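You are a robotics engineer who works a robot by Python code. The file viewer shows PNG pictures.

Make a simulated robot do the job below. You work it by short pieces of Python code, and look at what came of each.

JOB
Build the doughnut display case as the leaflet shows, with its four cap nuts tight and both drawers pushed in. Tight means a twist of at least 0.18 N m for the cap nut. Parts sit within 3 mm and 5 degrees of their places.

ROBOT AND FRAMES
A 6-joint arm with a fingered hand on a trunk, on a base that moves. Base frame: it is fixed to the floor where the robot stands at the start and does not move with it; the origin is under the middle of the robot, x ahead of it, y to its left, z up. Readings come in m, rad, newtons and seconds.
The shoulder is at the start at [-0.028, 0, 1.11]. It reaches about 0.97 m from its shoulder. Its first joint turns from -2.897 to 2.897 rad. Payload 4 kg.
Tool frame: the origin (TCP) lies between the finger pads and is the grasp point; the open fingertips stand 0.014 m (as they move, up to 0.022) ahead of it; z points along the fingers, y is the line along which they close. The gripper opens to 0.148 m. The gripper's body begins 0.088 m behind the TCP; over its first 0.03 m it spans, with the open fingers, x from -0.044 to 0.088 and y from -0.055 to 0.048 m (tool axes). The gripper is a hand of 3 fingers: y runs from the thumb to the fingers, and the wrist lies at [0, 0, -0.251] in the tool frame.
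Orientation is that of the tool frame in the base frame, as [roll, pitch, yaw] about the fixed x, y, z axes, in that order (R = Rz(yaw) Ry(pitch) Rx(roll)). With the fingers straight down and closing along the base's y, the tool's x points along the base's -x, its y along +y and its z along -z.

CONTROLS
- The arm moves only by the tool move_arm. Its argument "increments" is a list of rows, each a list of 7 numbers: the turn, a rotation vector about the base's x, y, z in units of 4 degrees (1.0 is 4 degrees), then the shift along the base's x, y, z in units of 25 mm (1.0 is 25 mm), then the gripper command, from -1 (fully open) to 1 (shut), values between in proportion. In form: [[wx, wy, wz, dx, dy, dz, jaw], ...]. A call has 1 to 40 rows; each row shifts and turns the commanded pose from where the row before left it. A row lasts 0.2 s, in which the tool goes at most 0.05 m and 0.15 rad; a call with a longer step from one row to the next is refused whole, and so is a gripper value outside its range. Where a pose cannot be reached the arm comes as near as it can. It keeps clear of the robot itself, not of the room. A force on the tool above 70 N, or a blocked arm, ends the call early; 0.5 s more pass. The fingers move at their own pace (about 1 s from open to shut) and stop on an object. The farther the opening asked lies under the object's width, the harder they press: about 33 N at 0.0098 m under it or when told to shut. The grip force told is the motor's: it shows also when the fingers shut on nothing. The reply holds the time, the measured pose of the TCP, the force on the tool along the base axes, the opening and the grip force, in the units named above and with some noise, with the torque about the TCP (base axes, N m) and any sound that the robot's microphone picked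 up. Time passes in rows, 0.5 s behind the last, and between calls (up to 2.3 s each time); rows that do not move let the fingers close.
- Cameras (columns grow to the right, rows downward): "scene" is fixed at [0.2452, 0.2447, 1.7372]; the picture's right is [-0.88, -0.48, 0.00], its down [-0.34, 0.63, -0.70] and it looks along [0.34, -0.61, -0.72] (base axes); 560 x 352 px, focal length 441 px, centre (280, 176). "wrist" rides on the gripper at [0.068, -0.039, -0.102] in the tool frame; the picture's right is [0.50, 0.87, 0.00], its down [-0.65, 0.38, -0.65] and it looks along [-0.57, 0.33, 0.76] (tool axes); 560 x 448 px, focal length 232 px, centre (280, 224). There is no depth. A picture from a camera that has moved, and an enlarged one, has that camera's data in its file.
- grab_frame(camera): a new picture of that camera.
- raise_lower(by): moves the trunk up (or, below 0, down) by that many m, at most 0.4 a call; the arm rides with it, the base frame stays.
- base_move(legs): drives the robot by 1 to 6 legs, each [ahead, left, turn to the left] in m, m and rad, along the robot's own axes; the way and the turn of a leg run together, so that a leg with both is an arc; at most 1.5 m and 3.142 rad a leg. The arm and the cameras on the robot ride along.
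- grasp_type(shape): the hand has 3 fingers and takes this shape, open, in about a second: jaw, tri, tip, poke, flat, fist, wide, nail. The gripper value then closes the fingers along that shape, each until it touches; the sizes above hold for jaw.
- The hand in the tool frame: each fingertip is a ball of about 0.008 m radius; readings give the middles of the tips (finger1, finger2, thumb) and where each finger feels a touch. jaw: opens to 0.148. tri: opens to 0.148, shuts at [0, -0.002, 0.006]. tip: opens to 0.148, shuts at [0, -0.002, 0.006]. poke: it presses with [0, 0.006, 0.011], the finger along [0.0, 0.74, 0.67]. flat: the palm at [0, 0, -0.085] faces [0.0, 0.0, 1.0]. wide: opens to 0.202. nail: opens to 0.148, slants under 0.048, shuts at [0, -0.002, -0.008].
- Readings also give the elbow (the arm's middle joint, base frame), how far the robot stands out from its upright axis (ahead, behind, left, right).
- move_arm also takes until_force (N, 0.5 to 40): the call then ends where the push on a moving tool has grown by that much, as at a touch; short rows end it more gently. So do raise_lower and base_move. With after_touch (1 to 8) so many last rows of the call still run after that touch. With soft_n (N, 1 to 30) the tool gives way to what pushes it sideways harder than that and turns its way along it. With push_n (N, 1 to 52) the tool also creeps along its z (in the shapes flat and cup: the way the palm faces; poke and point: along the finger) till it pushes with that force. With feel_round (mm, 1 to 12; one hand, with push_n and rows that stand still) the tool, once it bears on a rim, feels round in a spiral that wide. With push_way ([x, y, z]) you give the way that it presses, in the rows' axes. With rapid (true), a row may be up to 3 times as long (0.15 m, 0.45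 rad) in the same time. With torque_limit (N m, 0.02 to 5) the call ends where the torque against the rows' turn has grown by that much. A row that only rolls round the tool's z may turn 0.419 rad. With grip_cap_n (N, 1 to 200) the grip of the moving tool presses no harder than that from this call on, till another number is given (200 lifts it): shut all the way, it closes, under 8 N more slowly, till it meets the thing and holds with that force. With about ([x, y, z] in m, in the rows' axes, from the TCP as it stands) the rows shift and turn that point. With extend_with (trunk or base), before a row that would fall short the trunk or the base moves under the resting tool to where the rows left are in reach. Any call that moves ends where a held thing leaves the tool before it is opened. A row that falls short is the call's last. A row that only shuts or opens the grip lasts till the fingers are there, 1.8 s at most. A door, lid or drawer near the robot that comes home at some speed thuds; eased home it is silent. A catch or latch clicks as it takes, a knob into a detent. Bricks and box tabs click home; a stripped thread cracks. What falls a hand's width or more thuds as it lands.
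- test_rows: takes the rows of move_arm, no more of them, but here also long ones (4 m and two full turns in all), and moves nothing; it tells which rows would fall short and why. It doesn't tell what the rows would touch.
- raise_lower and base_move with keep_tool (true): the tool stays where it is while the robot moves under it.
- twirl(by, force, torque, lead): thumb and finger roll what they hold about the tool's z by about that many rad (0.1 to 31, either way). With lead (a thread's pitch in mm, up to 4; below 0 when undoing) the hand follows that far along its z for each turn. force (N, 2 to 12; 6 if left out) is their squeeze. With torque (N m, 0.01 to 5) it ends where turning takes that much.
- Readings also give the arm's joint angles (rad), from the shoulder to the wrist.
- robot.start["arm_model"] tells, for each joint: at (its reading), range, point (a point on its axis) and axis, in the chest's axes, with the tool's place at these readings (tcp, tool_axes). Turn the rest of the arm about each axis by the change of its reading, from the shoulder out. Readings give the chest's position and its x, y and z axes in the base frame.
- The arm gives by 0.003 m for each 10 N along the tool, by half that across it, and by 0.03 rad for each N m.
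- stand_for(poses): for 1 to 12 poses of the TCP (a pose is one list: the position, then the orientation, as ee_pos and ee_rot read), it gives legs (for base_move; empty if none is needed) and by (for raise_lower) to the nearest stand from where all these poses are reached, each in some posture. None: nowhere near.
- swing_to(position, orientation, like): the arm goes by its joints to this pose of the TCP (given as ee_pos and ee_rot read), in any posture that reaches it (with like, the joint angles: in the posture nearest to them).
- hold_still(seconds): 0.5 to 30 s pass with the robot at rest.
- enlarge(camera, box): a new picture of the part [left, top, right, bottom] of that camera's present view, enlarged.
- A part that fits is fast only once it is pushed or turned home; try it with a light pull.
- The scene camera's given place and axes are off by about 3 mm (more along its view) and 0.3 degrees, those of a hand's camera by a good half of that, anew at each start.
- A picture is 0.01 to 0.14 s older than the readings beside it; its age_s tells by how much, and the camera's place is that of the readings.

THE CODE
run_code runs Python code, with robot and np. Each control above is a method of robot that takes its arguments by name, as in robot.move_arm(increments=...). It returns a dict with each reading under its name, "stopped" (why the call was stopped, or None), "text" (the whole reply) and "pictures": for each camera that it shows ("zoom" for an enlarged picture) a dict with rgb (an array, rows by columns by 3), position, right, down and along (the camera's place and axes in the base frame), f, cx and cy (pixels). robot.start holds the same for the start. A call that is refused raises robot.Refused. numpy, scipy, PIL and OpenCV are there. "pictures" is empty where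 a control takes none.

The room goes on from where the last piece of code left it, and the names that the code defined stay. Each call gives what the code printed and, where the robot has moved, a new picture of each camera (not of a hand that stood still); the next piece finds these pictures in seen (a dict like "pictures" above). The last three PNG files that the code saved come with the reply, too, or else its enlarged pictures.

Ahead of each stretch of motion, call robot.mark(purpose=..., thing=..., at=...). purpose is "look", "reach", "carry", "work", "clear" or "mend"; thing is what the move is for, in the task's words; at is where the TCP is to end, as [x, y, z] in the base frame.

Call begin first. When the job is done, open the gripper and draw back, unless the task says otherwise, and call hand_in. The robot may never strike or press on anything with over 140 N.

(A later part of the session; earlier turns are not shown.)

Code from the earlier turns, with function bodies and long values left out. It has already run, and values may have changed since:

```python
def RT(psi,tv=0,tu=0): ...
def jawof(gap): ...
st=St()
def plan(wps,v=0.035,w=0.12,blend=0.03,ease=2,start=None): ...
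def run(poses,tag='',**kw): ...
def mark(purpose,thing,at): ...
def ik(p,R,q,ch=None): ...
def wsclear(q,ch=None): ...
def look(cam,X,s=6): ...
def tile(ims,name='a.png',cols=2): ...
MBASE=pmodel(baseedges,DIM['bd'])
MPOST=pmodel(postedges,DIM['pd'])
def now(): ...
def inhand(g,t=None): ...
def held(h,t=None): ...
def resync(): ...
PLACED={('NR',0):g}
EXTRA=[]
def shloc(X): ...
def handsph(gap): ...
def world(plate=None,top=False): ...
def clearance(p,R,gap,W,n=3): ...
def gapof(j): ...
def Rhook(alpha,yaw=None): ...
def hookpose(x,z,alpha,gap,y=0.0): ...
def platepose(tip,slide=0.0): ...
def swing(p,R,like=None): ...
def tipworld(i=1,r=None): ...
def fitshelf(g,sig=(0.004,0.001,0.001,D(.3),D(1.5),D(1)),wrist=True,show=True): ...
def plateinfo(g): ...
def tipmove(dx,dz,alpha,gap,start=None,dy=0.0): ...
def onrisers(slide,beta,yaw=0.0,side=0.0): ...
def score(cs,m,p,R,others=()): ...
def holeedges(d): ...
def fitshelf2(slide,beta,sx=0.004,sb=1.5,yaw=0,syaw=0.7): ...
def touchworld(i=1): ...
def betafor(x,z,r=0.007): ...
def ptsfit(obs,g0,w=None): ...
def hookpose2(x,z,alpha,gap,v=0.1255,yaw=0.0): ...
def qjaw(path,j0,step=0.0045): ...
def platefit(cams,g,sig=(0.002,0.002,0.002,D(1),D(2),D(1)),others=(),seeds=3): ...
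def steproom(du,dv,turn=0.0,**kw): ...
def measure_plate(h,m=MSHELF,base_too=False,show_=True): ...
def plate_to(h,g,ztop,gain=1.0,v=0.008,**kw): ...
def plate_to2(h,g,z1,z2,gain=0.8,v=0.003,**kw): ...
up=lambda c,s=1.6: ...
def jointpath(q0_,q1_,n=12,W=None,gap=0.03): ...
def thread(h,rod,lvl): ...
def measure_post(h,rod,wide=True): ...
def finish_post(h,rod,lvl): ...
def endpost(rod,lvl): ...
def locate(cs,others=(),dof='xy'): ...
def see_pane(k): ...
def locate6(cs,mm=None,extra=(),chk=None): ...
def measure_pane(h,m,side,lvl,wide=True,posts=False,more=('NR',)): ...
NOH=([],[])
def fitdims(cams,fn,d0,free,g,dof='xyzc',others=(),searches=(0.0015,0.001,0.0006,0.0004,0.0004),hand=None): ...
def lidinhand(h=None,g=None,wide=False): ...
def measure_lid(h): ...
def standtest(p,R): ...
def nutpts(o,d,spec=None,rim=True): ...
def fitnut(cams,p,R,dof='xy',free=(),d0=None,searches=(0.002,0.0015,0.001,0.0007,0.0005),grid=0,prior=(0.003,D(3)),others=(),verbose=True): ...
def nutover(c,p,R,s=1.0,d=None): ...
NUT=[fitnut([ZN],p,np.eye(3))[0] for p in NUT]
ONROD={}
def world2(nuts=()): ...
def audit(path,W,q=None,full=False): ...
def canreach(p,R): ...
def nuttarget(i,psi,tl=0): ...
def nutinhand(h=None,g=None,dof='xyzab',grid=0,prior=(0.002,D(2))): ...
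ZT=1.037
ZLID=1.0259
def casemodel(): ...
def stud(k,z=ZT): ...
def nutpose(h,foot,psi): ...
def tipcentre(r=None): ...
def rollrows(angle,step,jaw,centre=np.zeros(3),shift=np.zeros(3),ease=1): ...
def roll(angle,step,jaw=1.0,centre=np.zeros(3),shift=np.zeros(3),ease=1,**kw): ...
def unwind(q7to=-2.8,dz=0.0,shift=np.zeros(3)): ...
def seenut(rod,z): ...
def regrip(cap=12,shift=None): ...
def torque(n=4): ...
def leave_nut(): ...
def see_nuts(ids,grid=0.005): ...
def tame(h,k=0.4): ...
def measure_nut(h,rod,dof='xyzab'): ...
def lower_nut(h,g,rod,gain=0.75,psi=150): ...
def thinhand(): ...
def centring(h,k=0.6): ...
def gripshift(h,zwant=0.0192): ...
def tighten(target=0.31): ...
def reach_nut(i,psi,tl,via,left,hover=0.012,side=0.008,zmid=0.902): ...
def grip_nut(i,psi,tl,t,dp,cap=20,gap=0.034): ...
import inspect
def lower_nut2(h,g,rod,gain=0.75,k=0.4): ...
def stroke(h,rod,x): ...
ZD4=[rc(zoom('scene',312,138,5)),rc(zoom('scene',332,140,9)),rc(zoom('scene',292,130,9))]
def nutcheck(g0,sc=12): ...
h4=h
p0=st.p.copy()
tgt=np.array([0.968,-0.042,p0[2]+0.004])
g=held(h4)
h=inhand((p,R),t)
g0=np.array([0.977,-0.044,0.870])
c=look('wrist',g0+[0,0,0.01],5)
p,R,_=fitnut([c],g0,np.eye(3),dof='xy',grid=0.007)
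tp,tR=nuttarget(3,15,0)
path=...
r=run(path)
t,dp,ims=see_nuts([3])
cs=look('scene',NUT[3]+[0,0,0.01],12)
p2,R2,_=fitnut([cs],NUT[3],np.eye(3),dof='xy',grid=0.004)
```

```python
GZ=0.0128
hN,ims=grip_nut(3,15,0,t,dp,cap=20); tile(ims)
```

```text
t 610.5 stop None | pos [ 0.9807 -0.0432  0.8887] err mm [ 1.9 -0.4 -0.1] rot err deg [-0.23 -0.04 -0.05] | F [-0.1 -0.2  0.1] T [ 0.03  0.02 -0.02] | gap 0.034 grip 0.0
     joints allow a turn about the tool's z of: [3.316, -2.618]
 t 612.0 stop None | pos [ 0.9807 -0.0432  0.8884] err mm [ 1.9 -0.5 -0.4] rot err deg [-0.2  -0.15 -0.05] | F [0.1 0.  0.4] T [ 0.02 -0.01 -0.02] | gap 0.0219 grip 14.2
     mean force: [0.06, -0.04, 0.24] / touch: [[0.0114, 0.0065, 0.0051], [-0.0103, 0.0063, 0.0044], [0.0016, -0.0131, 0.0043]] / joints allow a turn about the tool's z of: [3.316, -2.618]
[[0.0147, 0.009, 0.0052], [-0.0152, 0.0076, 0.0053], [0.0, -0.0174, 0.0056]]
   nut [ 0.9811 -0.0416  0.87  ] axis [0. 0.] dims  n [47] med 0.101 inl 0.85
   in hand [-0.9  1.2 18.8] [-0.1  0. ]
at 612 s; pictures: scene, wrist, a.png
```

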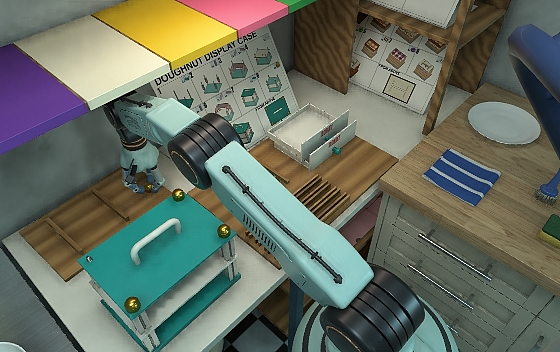

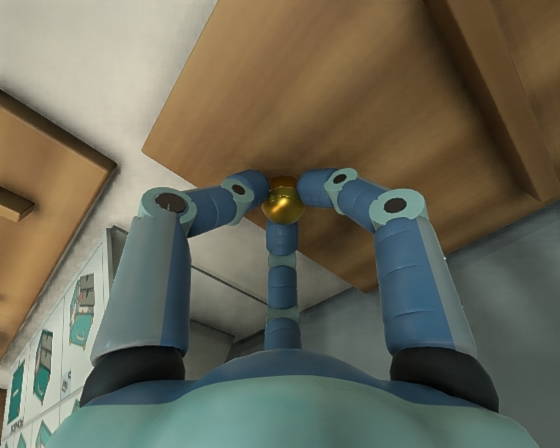

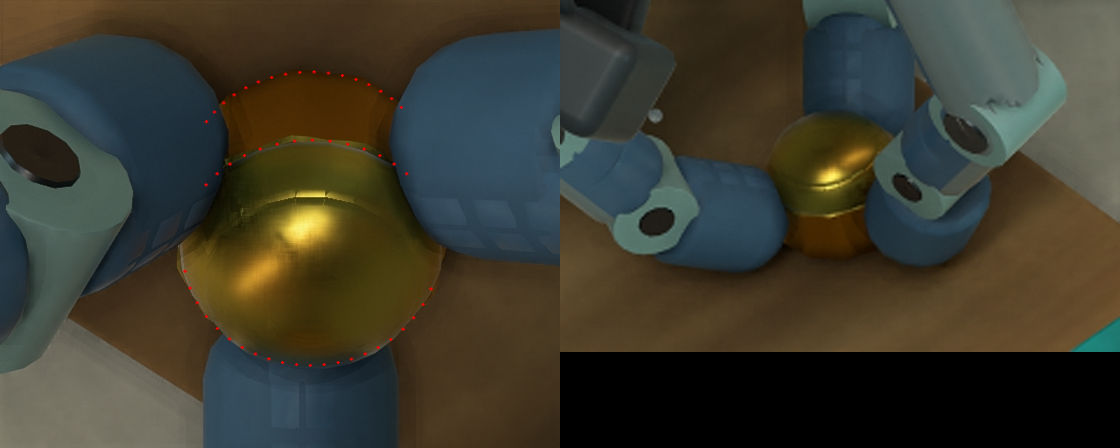

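```python
resync(); hN=(hN[0],np.diag([1.,-1,-1]))
for psi in (160,165,170,175,180):
    tp,tR=nutpose(hN,stud('FL',ZT+0.008),psi); q,e=ik(tp,tR,np.array([1.1,0.5,0,1.4,0.1,1.2,-2.6])); print(psi,np.round(q,2),wsclear(q))
tp,tR=nutpose(hN,stud('FL',ZT+0.008),175)
wps=[(st.p+[-0.006,-0.003,0.012],None,None),(np.array([0.87,-0.105,0.904]),RT(36),None),(np.array([0.765,-0.125,0.965]),RT(65),None),(np.array([0.725,-0.10,1.088]),RT(105),None),(np.array([0.745,0.09,1.09]),RT(150),None),(tp+[-0.004,-0.004,0.014],tR,None),(tp,tR,None)]
path=plan(wps,v=0.034,w=0.14,blend=[0.006,0.03,0.04,0.04,0.04,0.008],ease=3)
out,q=audit(path,world2(),full=True)
```

```text
160 [ 1.1   0.38  0.    1.56  0.14  1.13 -2.46] 0.014856846854302268
165 [ 1.1   0.38  0.    1.56  0.14  1.13 -2.54] 0.014754959221162815
170 [ 1.1   0.38  0.    1.56  0.14  1.13 -2.63] 0.014659558621077824
175 [ 1.1   0.38  0.    1.56  0.14  1.14 -2.72] 0.01457137983609269
180 [ 1.1   0.38  0.    1.56  0.14  1.14 -2.81] 0.014473349361930496
[ 0.976 -0.043  0.896] (22, (12.3, 'board', 'f2.2'), np.float64(0.0), np.float64(0.86), np.float64(1.18), np.float64(-0.36))
[ 0.964 -0.05   0.901] (13, (17.2, 'board', 'f2.2'), np.float64(0.0), np.float64(0.96), np.float64(1.14), np.float64(-0.41))
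[ 0.942 -0.063  0.902] (11, (17.9, 'board', 'f0.2'), np.float64(0.0), np.float64(1.11), np.float64(1.07), np.float64(-0.52))
[ 0.913 -0.08   0.903] (11, (18.8, 'board', 'f0.2'), np.float64(0.0), np.float64(1.27), np.float64(0.99), np.float64(-0.67))
[ 0.883 -0.097  0.904] (17, (16.1, 'rboard', 'f2.2'), np.float64(0.0), np.float64(1.41), np.float64(0.92), np.float64(-0.83))
[ 0.854 -0.108  0.914] (23, (17.3, 'rboard', 'f2.2'), np.float64(0.0), np.float64(1.53), np.float64(0.88), np.float64(-0.99))
[ 0.825 -0.113  0.93 ] (28, (32.9, 'rboard', 'f2.2'), np.float64(0.0), np.float64(1.64), np.float64(0.85), np.float64(-1.16))
[ 0.797 -0.119  0.947] (34, (36.7, 'case', 'f0.0'), np.float64(0.0), np.float64(1.74), np.float64(0.84), np.float64(-1.33))
[ 0.773 -0.122  0.965] (38, (42.5, 'case', 'f0.0'), np.float64(0.0), np.float64(1.82), np.float64(0.84), np.float64(-1.48))
[ 0.758 -0.12   0.987] (32, (44.9, 'case', 'f0.0'), np.float64(0.0), np.float64(1.85), np.float64(0.88), np.float64(-1.63))
[ 0.75  -0.115  1.012] (30, (51.3, 'case', 'f0.0'), np.float64(0.0), np.float64(1.86), np.float64(0.92), np.float64(-1.76))
[ 0.742 -0.11   1.036] (37, (61.1, 'case', 'f0.1'), np.float64(0.0), np.float64(1.86), np.float64(0.98), np.float64(-1.88))
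[ 0.734 -0.105  1.061] (46, (61.9, 'nutFR', 'f1.1'), np.float64(0.0), np.float64(1.85), np.float64(1.03), np.float64(-2.01))
[ 0.729 -0.093  1.08 ] (55, (58.2, 'nutFR', 'f1.2'), np.float64(0.0), np.float64(1.85), np.float64(1.08), np.float64(-2.13))
[ 0.728 -0.069  1.088] (56, (43.1, 'nutFR', 'f1.2'), np.float64(0.0), np.float64(1.84), np.float64(1.1), np.float64(-2.21))
[ 0.732 -0.036  1.089] (52, (31.4, 'nutFR', 'f1.2'), np.float64(0.0), np.float64(1.84), np.float64(1.1), np.float64(-2.28))
[ 0.735 -0.002  1.089] (49, (29.6, 'nutFR', 'f2.2'), np.float64(0.0), np.float64(1.83), np.float64(1.1), np.float64(-2.34))
[0.739 0.031 1.089] (45, (17.8, 'handle', 'f0.2'), np.float64(0.0), np.float64(1.8), np.float64(1.11), np.float64(-2.4))
[0.742 0.065 1.09 ] (42, (18.6, 'handle', 'f0.2'), np.float64(0.0), np.float64(1.77), np.float64(1.12), np.float64(-2.46))
[0.747 0.099 1.088] (37, (23.4, 'handle', 'f0.2'), np.float64(0.0), np.float64(1.73), np.float64(1.13), np.float64(-2.53))
[0.751 0.132 1.085] (33, (28.6, 'handle', 'f0.2'), np.float64(0.0), np.float64(1.68), np.float64(1.14), np.float64(-2.59))
[0.756 0.165 1.082] (28, (33.6, 'handle', 'f0.1'), np.float64(0.0), np.float64(1.63), np.float64(1.15), np.float64(-2.65))
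[0.76  0.19  1.079] (24, (27.5, 'rodFL', 'f1.2'), np.float64(0.0), np.float64(1.58), np.float64(1.16), np.float64(-2.7))
[0.764 0.202 1.072] (19, (21.2, 'rodFL', 'f1.2'), np.float64(0.0), np.float64(1.56), np.float64(1.15), np.float64(-2.72))
[0.766 0.204 1.064] (15, (14.8, 'rodFL', 'f1.2'), np.float64(0.0), np.float64(1.56), np.float64(1.14), np.float64(-2.72))
rows 25 wall shelf 11 nearest (12.3, 'board', 'f2.2') ik 0.0 q end [ 1.1   0.38  0.    1.56  0.14  1.14 -2.72]
at 612 s; pictures: none, as the robot has not moved
```

```python
tp,tR=nutpose(hN,stud('FL',ZT+0.008),178)
wps=[(st.p+[-0.006,-0.003,0.010],None,None),(np.array([0.87,-0.105,0.902]),RT(36),None),(np.array([0.765,-0.125,0.965]),RT(65),None),(np.array([0.725,-0.10,1.088]),RT(105),None),(np.array([0.745,0.09,1.09]),RT(150),None),(tp+[-0.004,-0.004,0.014],tR,None),(tp,tR,None)]
path=plan(wps,v=0.034,w=0.14,blend=[0.006,0.03,0.04,0.04,0.04,0.008],ease=3)
out,q=audit(path,world2())
mark('carry','cap nut',tp); r=run(path); print(r['fingertips'])
h,g,ims=measure_nut(hN,'FL'); tile(ims)
```

```text
rows 26 wall shelf 12 nearest (11.5, 'board', 'f2.2') ik 0.0 q end [ 1.1   0.38  0.    1.56  0.14  1.14 -2.77]
 t 617.7 stop None | pos [0.7651 0.2038 1.0631] err mm [-0.7 -0.7 -0.7] rot err deg [ 0.11 -0.1   0.03] | F [ 0.1  0.1 -0.3] T [-0.03 -0.02  0.01] | gap 0.0219 grip 20.3
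     touch: [[0.0118, 0.0059, 0.0048], [-0.009, 0.0071, 0.004], [0.0013, -0.0115, 0.0054]] / joints allow a turn about the tool's z of: [5.76, -0.175]
[[0.0163, 0.0078, 0.0044], [-0.014, 0.008, 0.0048], [0.0, -0.0174, 0.0056]]
   wrist place error mm [-1.61 -0.09  1.71] [-0.   -0.34 -0.09] score 0.92
   score 1.84 in hand [ 0.1  1.2 17.8] [ 0.5 -1.4] foot - stud tip mm [-1.56 -1.81  9.1 ] above lid 20.2 axis [ 0.9 -0.6]
at 618 s; pictures: scene, wrist, a.png
```

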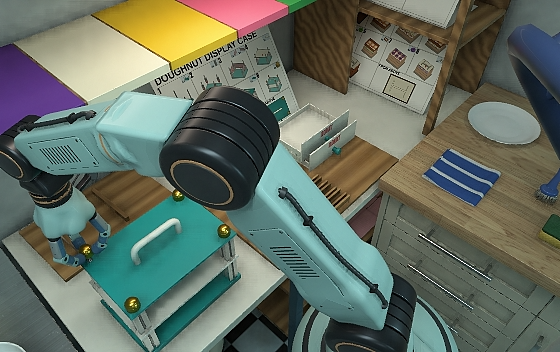

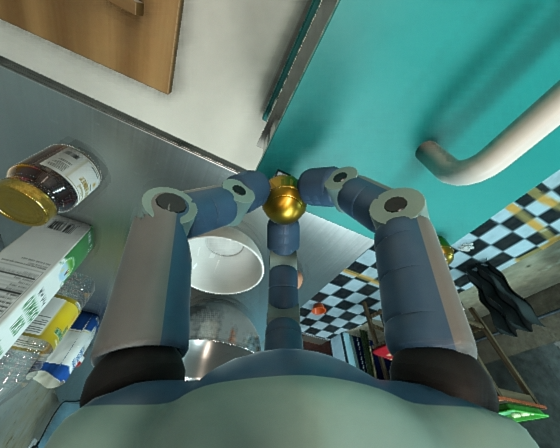

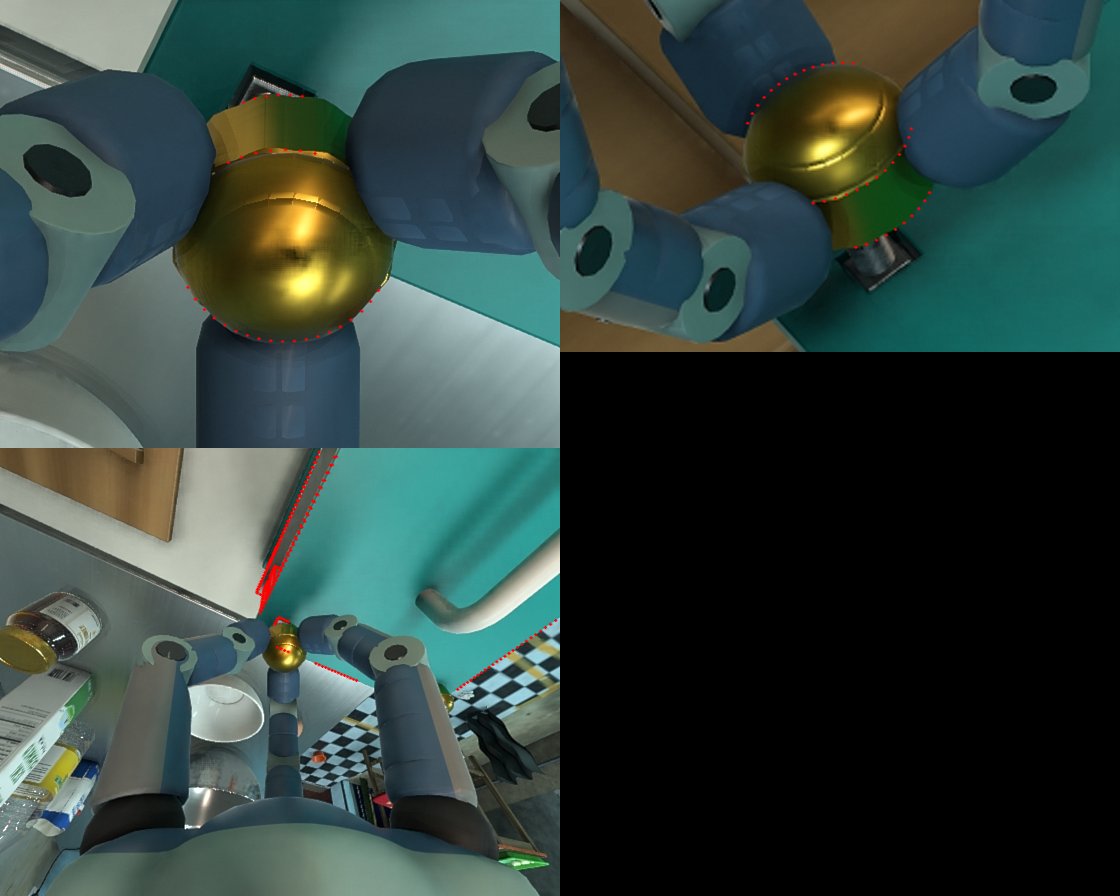

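```python
h,g,ims=lower_nut2(h,g,'FL',gain=0.75,k=0.2); tile(ims[:2])
```

```text
t 620.1 stop stopped in row 9: the force on the tool changed by as much as was asked; the commanded pose now lies on the row's line, as far along as the tool got | pos [0.767  0.2051 1.0464] err mm [1.4 0.  1.5] rot err deg [0.16 0.5  0.05] | F [ 0.2  1.8 -2.5] T [ 0.02 -0.05  0.  ] | gap 0.0202 grip 16.9
     touch: [[0.0113, 0.0066, 0.0035], [-0.0105, 0.0073, 0.0041], [0.0011, -0.0121, 0.0046]] / joints allow a turn about the tool's z of: [5.76, -0.175] / stopped in row 9: the force on the tool changed by as much as was asked; the commanded pose now lies on the row's line, as far along as the tool got
[[0.0146, 0.0085, 0.0039], [-0.0127, 0.0089, 0.0051], [-0.0006, -0.0146, 0.0053]]
   wrist place error mm [-0.64 -0.62  1.86] [ 0.06 -0.39 -0.29] score 0.9
   score 1.77 in hand [-0.4  1.7 18.1] [ 0.5 -0.4] foot - stud tip mm [ 0.11  0.25 -7.97] above lid 3.13 axis [-0.2 -0.7]
at 620 s; pictures: scene, wrist, a.png
```

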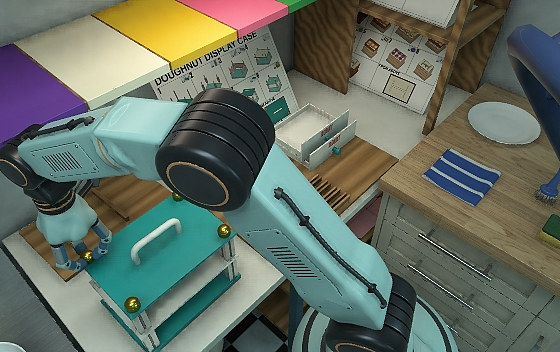

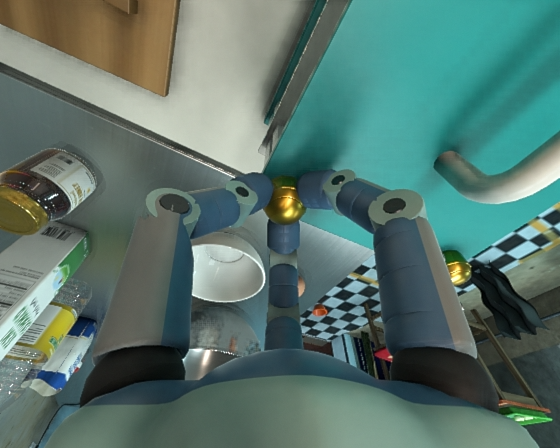

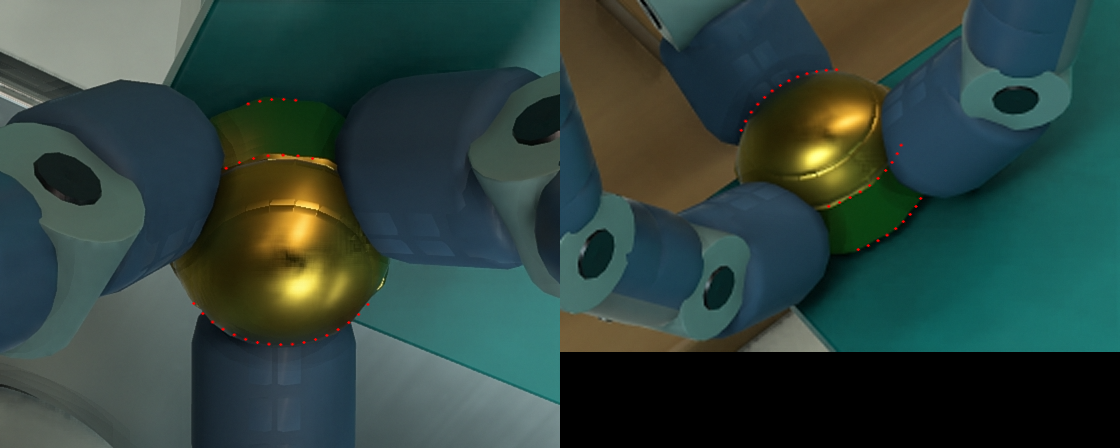

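```python
mark('work','cap nut',st.p)
r=roll(2.86-st.r['joint angles'][6],0.3,centre=tipcentre()*0.8,push_n=1.5,torque_limit=0.12,grip_cap_n=12)
if not r['stopped']:
    unwind(-2.84,dz=0.002); h,ps,ims=seenut('FL',ZLID+0.002); tile(ims)
```

```text
t 624.5 turned 5.63 q7 2.859 dz mm -1.8 pos [0.7659 0.2056 1.0446] F [-1.7  1.5  0.1] T [0.061 0.006 0.05 ] gap 0.0209 grip 11.9 | stop None
       fingertips: [[0.0146, 0.0085, 0.0039], [-0.0136, 0.0075, 0.0046], [0.0007, -0.0161, 0.0056]] / touch: [[0.0116, 0.0068, 0.0044], [-0.0103, 0.0068, 0.0046], [0.0001, -0.0121, 0.0053]]
   t 628.8 q7 -2.838 pos [0.7663 0.2044 1.0458] gap 0.0335 stop None None
   nut [0.7647 0.2054 1.0283] axis [0. 0.] dims  n [78] med 0.1 inl 0.94
   nut [0.7658 0.2055 1.0286] axis [0. 0.] dims  n [82] med 0.155 inl 0.77
   nut above lid (scene) mm 2.38 nut in hand [-0.   0.5 17.9]
at 629 s; pictures: scene, wrist, a.png
```

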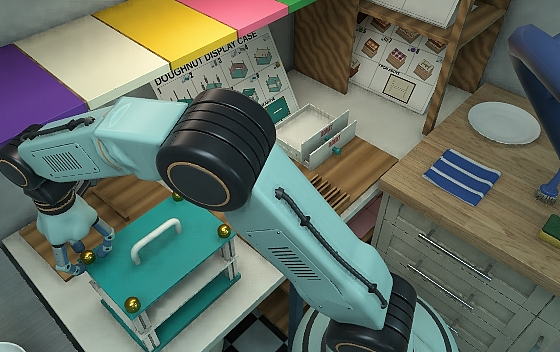

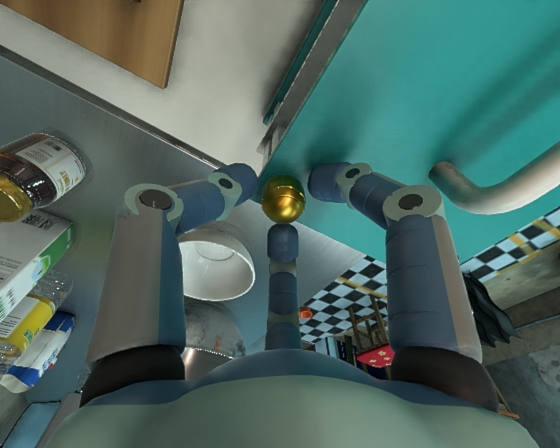

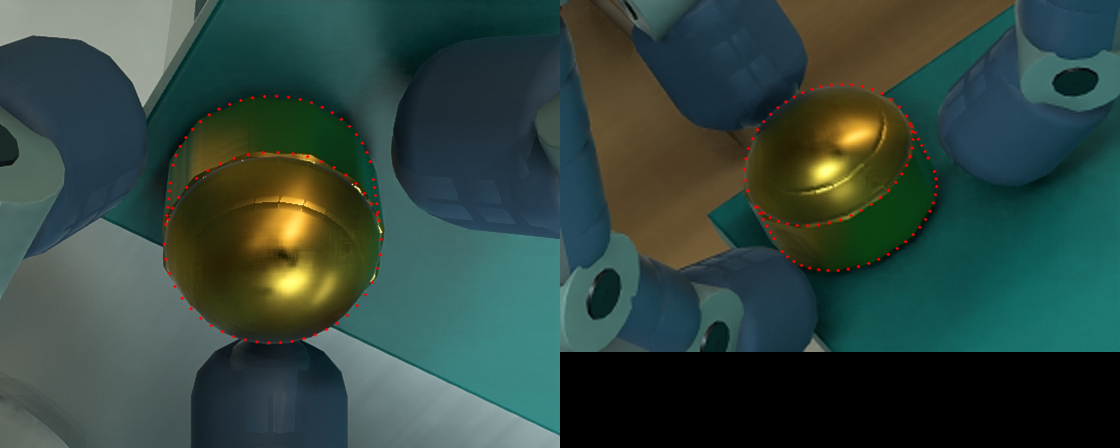

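```python
h,ps=stroke(h,'FL',0.0014)
if h is not None: h,ps=stroke(h,'FL',0.0005)
```

```text
t 630.1 grip 12.4 gap 0.0197 centre [-0.4  0.3  0. ] touch z [0.0049, 0.0055, 0.0051] F [0.41, 0.2, -0.16]
   t 634.7 turned 5.69 q7 2.859 dz mm -0.3 pos [0.7654 0.2062 1.0459] F [-1.6  1.6 -0.5] T [0.036 0.02  0.04 ] gap 0.0206 grip 11.2 | stop None
       fingertips: [[0.0154, 0.0095, 0.0054], [-0.0158, 0.0094, 0.0043], [0.0004, -0.0173, 0.0059]] / touch: [[0.0113, 0.0057, 0.0046], [-0.0113, 0.0063, 0.0051], [0.0004, -0.0119, 0.0043]]
   t 639.0 q7 -2.843 pos [0.7659 0.2058 1.0462] gap 0.0338 stop None None
   nut [0.7647 0.2054 1.0273] axis [0. 0.] dims  n [77] med 0.109 inl 0.92
   nut [0.7653 0.2051 1.0273] axis [0. 0.] dims  n [79] med 0.15 inl 0.89
   nut above lid (scene) mm 1.41 nut in hand [ 0.6  0.2 19.5]
   t 640.4 grip 8.1 gap 0.0203 centre [0.2 0.5 0. ] touch z [0.0055, 0.0047, 0.0046] F [0.7, -0.23, 0.76]
   t 645.0 turned 5.7 q7 2.861 dz mm -1.5 pos [0.7663 0.2051 1.0447] F [-0.1  0.2  2.9] T [-0.016 -0.056  0.01 ] gap 0.0202 grip 12.1 | stop None
       fingertips: [[0.0155, 0.0097, 0.0051], [-0.0149, 0.009, 0.0051], [0.0001, -0.0172, 0.006]] / touch: [[0.0121, 0.0058, 0.0043], [-0.0111, 0.0068, 0.004], [0.0, -0.0122, 0.0045]]
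   t 649.3 q7 -2.847 pos [0.7672 0.2049 1.046 ] gap 0.0331 stop None None
   nut [0.7647 0.2054 1.0263] axis [0. 0.] dims  n [74] med 0.11 inl 0.91
   nut [0.7645 0.2056 1.0266] axis [0. 0.] dims  n [81] med 0.131 inl 0.88
   nut above lid (scene) mm 0.42 nut in hand [ 0.1  0.9 19.7]
at 649 s; pictures: scene, wrist, a.png
```

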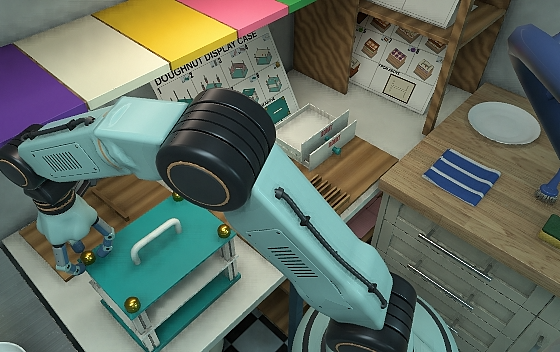

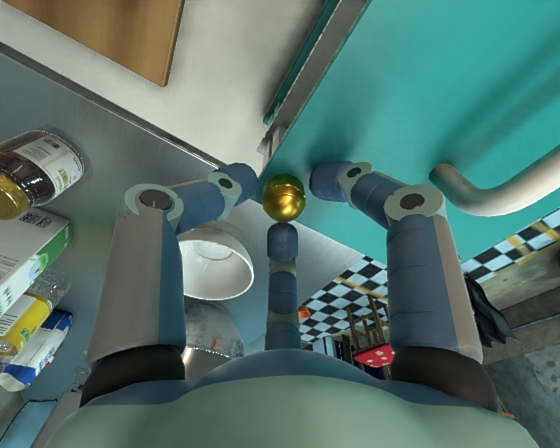

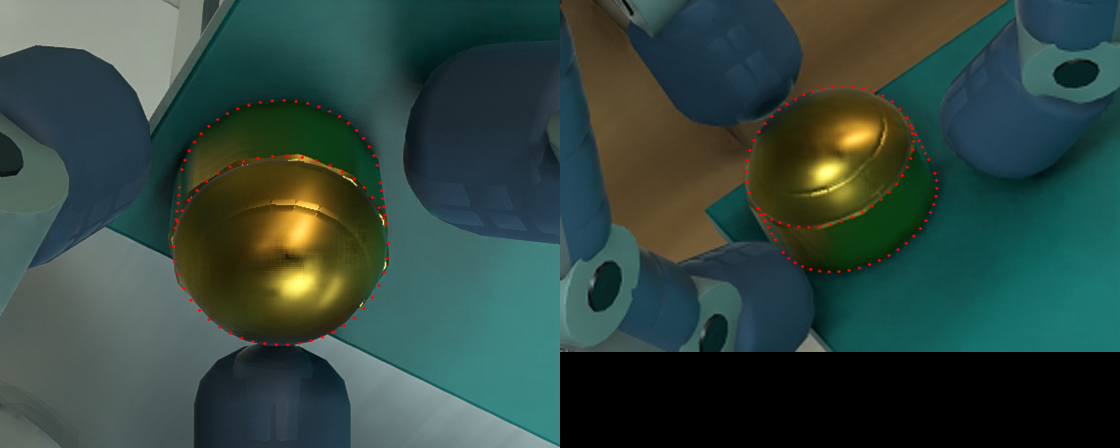

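```python
regrip(18,gripshift(h)); T=tighten(); print(T)
```

```text
t 651.3 grip 16.6 gap 0.0184 centre [0.2 0.6 0. ] touch z [0.0044, 0.0053, 0.0065] F [0.49, -0.85, 0.06]
   t 657.1 turned 3.87 q7 1.031 dz mm -2.3 pos [0.7649 0.206  1.0436] F [-1.3  0.3 -0.3] T [ 0.012 -0.007  0.13 ] gap 0.0182 grip 18.2 | stop stopped in row 26: the torque grew by the amount asked; the commanded pose is now the measured one
       fingertips: [[0.0166, 0.0075, 0.006], [-0.0141, 0.0101, 0.0061], [0.0006, -0.016, 0.0063]] / touch: [[0.0118, 0.0069, 0.0042], [-0.0107, 0.0071, 0.005], [-0.0002, -0.0112, 0.0055]]
   t 660.3 turned 0.37 q7 1.405 dz mm -1.0 pos [0.765  0.2069 1.0426] F [-0.1  0.3  0.2] T [-0.029 -0.008  0.38 ] gap 0.0182 grip 28.3 | stop stopped in row 9: the torque grew by the amount asked; the commanded pose is now the measured one
       fingertips: [[0.0157, 0.0078, 0.0045], [-0.0143, 0.0105, 0.0054], [0.0008, -0.0148, 0.0049]] / touch: [[0.0123, 0.007, 0.005], [-0.0105, 0.0074, 0.0055], [0.0003, -0.0111, 0.0048]]
   torque [0.39, 0.42] 0.405 tips [[0.015, 0.0077, 0.0055], [-0.0139, 0.0083, 0.005], [0.0008, -0.0148, 0.0049]]
0.405
at 661 s; pictures: scene, wrist
```

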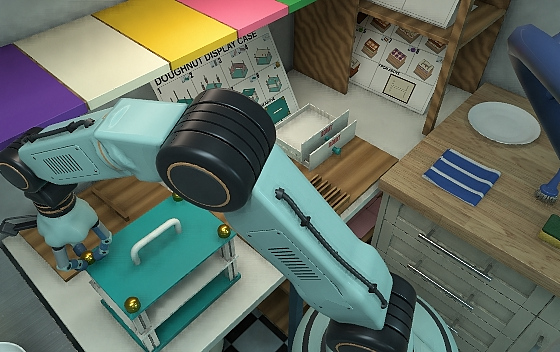

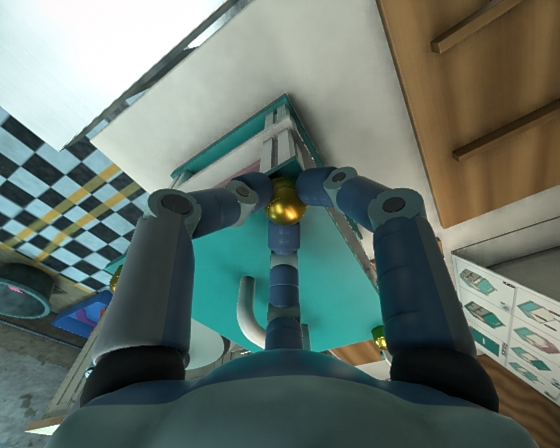

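```python
ONROD['FL']=T; leave_nut()
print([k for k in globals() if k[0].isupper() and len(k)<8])
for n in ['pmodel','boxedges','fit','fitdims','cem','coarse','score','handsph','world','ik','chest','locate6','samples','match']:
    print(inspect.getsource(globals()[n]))
```

```text
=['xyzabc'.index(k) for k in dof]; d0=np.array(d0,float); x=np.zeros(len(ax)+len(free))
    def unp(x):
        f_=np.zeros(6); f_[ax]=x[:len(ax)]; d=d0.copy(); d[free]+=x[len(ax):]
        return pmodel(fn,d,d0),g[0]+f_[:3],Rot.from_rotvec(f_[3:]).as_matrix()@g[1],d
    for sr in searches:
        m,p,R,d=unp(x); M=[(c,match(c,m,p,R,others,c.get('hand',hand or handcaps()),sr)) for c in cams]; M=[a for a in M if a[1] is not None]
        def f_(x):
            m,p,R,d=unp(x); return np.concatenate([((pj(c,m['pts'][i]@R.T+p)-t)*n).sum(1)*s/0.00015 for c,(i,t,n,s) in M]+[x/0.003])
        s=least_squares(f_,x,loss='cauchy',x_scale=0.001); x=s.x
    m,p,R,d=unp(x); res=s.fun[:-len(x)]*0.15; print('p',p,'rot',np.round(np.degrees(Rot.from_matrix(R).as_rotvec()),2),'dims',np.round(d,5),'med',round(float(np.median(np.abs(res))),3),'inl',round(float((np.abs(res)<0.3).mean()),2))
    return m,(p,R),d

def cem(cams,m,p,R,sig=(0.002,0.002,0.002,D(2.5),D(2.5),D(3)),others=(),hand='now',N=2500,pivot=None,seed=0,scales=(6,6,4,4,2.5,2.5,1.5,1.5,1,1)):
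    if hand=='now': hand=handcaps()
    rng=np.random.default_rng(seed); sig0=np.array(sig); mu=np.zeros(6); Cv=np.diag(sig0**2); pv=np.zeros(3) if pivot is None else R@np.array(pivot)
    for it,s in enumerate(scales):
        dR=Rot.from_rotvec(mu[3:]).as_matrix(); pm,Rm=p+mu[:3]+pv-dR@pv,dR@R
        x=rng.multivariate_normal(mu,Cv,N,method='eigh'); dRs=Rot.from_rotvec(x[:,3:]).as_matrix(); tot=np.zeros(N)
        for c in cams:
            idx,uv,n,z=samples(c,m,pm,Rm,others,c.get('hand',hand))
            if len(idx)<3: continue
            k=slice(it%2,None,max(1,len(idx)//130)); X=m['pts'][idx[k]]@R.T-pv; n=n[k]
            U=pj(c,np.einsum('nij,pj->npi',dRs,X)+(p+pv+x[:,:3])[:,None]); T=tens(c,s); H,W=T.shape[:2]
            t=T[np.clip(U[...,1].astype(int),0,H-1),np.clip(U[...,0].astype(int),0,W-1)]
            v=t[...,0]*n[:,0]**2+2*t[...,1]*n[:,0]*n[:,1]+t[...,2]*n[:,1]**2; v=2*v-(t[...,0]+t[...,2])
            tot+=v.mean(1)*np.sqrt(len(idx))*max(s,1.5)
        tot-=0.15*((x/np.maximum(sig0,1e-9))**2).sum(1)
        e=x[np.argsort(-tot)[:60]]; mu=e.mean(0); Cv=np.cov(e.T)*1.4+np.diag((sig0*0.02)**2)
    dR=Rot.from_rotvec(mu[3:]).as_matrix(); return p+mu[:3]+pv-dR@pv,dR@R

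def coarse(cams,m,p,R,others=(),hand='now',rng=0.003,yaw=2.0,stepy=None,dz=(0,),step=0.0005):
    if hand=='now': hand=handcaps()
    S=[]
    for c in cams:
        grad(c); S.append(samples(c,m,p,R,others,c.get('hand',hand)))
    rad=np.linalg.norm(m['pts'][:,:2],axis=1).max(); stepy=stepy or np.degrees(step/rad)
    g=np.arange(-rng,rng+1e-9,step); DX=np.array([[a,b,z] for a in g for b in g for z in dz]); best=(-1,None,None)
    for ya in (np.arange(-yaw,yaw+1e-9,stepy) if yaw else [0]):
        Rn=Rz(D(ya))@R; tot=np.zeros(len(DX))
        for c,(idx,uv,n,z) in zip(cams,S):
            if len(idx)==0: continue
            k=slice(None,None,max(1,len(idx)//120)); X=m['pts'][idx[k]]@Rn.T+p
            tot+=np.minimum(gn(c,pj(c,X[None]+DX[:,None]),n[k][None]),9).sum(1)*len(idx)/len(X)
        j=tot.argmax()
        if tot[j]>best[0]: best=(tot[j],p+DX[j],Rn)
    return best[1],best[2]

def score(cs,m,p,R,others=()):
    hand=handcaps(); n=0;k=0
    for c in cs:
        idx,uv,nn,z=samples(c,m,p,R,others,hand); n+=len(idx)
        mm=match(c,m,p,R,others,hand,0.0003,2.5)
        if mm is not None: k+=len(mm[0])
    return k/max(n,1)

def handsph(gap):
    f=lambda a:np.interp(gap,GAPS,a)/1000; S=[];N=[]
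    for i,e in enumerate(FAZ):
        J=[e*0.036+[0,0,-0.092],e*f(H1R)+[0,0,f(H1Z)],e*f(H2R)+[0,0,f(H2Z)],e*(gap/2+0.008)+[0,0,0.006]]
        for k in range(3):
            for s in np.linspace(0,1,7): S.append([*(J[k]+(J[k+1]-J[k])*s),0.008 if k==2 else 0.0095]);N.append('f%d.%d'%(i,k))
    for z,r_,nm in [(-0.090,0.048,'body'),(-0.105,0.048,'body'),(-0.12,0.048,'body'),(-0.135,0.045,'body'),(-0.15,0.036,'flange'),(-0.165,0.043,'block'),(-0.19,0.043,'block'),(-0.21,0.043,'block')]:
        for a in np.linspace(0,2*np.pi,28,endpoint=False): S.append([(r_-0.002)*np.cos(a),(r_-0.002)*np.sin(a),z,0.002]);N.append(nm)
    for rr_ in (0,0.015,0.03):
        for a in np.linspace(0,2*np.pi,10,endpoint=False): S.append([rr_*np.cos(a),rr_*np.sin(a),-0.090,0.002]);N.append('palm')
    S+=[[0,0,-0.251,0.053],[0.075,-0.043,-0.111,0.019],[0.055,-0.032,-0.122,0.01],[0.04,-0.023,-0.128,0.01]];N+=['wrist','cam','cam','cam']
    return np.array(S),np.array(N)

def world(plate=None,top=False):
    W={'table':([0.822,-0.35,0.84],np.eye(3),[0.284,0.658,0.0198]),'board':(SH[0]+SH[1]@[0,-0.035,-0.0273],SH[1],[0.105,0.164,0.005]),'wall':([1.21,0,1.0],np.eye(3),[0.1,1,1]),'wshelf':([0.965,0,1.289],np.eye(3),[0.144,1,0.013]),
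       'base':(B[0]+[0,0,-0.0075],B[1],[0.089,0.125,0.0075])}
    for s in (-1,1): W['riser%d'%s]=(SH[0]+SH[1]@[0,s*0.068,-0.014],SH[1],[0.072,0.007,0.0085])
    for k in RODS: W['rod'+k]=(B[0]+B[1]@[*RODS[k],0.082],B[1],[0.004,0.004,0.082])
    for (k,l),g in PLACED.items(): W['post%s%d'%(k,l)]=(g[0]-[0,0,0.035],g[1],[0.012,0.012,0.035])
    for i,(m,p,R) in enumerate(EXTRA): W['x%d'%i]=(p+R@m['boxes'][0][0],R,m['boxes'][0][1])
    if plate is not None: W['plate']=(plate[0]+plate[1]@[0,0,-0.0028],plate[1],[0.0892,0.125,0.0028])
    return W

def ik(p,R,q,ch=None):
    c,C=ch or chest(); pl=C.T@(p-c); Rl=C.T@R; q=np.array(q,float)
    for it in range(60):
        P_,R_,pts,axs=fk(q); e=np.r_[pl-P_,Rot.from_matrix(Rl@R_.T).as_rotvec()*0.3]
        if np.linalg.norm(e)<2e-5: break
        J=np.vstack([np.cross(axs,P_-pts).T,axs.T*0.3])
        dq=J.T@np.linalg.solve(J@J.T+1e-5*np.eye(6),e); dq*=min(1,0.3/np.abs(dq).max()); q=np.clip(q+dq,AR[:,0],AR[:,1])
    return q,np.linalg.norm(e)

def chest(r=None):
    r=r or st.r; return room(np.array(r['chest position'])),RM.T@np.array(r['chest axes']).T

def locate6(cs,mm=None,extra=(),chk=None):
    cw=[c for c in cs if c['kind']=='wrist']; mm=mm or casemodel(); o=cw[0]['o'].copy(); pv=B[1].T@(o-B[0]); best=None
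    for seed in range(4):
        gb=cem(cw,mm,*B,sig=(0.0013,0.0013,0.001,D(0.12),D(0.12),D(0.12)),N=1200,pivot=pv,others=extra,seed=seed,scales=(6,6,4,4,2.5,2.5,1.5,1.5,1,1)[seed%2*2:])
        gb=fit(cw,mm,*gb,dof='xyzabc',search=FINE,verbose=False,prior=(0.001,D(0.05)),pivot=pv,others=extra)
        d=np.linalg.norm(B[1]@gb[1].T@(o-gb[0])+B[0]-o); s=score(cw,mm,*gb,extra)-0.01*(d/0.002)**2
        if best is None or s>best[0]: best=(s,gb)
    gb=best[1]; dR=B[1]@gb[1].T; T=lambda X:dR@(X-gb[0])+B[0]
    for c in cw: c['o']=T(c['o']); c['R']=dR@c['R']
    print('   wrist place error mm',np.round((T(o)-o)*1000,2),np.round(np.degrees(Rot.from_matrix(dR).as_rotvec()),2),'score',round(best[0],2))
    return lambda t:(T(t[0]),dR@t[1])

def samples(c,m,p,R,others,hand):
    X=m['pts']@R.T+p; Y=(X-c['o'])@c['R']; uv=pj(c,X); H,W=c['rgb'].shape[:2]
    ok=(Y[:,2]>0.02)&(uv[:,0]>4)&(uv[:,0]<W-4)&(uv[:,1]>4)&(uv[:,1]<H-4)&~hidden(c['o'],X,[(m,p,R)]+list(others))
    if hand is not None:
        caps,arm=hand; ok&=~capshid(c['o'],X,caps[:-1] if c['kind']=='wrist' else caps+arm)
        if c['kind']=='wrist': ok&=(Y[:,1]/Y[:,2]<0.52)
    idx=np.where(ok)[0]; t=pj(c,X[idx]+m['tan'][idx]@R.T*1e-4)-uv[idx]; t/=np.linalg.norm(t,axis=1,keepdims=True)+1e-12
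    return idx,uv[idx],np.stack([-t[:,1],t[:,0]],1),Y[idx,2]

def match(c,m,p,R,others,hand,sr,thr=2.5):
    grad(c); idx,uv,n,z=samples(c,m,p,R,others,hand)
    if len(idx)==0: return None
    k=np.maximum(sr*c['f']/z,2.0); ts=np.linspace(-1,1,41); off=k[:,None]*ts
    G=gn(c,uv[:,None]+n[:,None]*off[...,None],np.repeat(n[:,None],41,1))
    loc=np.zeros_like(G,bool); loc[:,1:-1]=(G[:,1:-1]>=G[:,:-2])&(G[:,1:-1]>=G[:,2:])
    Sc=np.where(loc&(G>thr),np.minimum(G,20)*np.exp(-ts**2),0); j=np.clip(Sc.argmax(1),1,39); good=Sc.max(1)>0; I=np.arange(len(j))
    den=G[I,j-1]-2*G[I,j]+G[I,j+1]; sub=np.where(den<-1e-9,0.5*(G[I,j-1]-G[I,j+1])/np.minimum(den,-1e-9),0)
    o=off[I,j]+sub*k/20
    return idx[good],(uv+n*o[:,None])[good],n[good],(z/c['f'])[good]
at 663 s; pictures: scene, wrist
```

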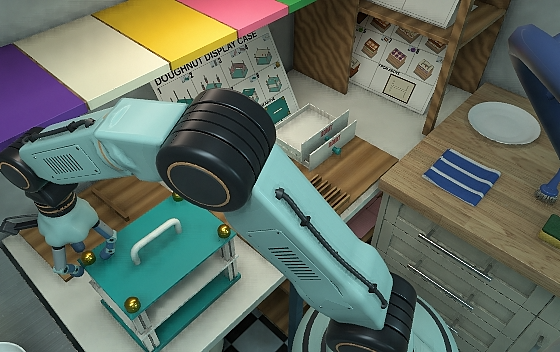

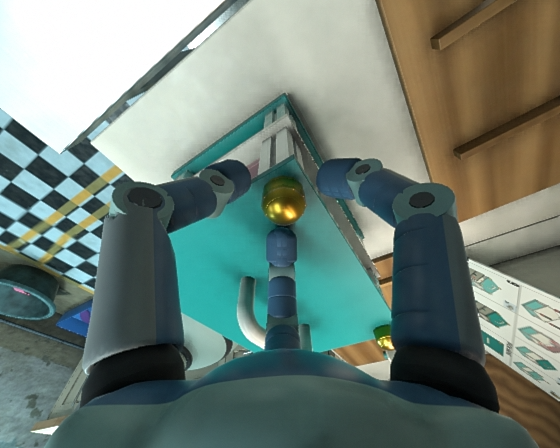

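```python
for nm in ['ZD','ZD3','ZL','ZL3']:
    c=globals()[nm]; print(nm,type(c), (c['kind'],c['rgb'].shape,round(c['f']),np.round(c['o'],3)) if isinstance(c,dict) and 'kind' in c else (c.keys() if isinstance(c,dict) else len(c)))
print(MPOST['boxes'],PLACED.keys(),[(x[0]['boxes'][0],np.round(x[1],4)) for x in EXTRA]); print(MBASE['boxes'])
tile([up(ZD4[0],2.2)],'a.png'); tile([up(ZD4[1],2.0)],'b.png')
tile([up(globals()[n],1.5) for n in ['ZL','ZL3'] if isinstance(globals()[n],dict)],'c.png')
```

```text
ZD <class 'list'> 4
ZD3 <class 'dict'> ('scene', (352, 560, 3), 1544, array([0.174, 0.301, 1.736]))
ZL <class 'list'> 3
ZL3 <class 'dict'> ('scene', (352, 560, 3), 1544, array([0.174, 0.301, 1.736]))
[(array([ 0.0073,  0.0073, -0.0348]), array([0.0046, 0.0046, 0.0348])), (array([ 0.0073, -0.0073, -0.0348]), array([0.0046, 0.0046, 0.0348])), (array([-0.0073,  0.0073, -0.0348]), array([0.0046, 0.0046, 0.0348])), (array([-0.0073, -0.0073, -0.0348]), array([0.0046, 0.0046, 0.0348])), (array([ 0.    ,  0.    , -0.0348]), array([0.0074, 0.0074, 0.0348]))] dict_keys([('NR', 0), ('FR', 0), ('FL', 0), ('NL', 0), ('FR', 1), ('FL', 1), ('NL', 1), ('NR', 1)]) [((array([ 0.    ,  0.    , -0.0346]), array([0.0015, 0.0633, 0.0346])), array([0.6928, 0.2035, 0.9434])), ((array([ 0.    ,  0.    , -0.0346]), array([0.0015, 0.0633, 0.0346])), array([ 0.6966, -0.0108,  0.9434])), ((array([ 0.    ,  0.    , -0.0346]), array([0.0015, 0.0992, 0.0346])), array([0.7669, 0.0975, 0.9434])), ((array([ 0.    ,  0.    , -0.0028]), array([0.0892, 0.125 , 0.0028])), array([0.6953, 0.0964, 0.949 ])), ((array([ 0.    ,  0.    , -0.0346]), array([0.0015, 0.0633, 0.0346])), array([0.6934, 0.2038, 1.0186])), ((array([ 0.    ,  0.    , -0.0346]), array([0.0015, 0.0633, 0.0346])), array([ 0.6976, -0.0119,  1.0186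])), ((array([ 0.    ,  0.    , -0.0346]), array([0.0015, 0.0992, 0.0346])), array([0.7673, 0.0971, 1.0186])), ((array([ 0.    ,  0.    , -0.0026]), array([0.0889, 0.1249, 0.0026])), array([0.6947, 0.0959, 1.0259]))]
[(array([ 0.    ,  0.    , -0.0075]), array([0.0869, 0.1228, 0.0073])), (array([ 0.0719, -0.1078,  0.0755]), array([0.0039, 0.0039, 0.0755])), (array([ 0.0719, -0.1078,  0.1571]), array([0.0025, 0.0025, 0.006 ])), (array([0.0719, 0.1078, 0.0755]), array([0.0039, 0.0039, 0.0755])), (array([0.0719, 0.1078, 0.1571]), array([0.0025, 0.0025, 0.006 ])), (array([-0.0719, -0.1078,  0.0755]), array([0.0039, 0.0039, 0.0755])), (array([-0.0719, -0.1078,  0.1571]), array([0.0025, 0.0025, 0.006 ])), (array([-0.0719,  0.1078,  0.0755]), array([0.0039, 0.0039, 0.0755])), (array([-0.0719,  0.1078,  0.1571]), array([0.0025, 0.0025, 0.006 ]))]
at 663 s; pictures: a.png, b.png, c.png
```

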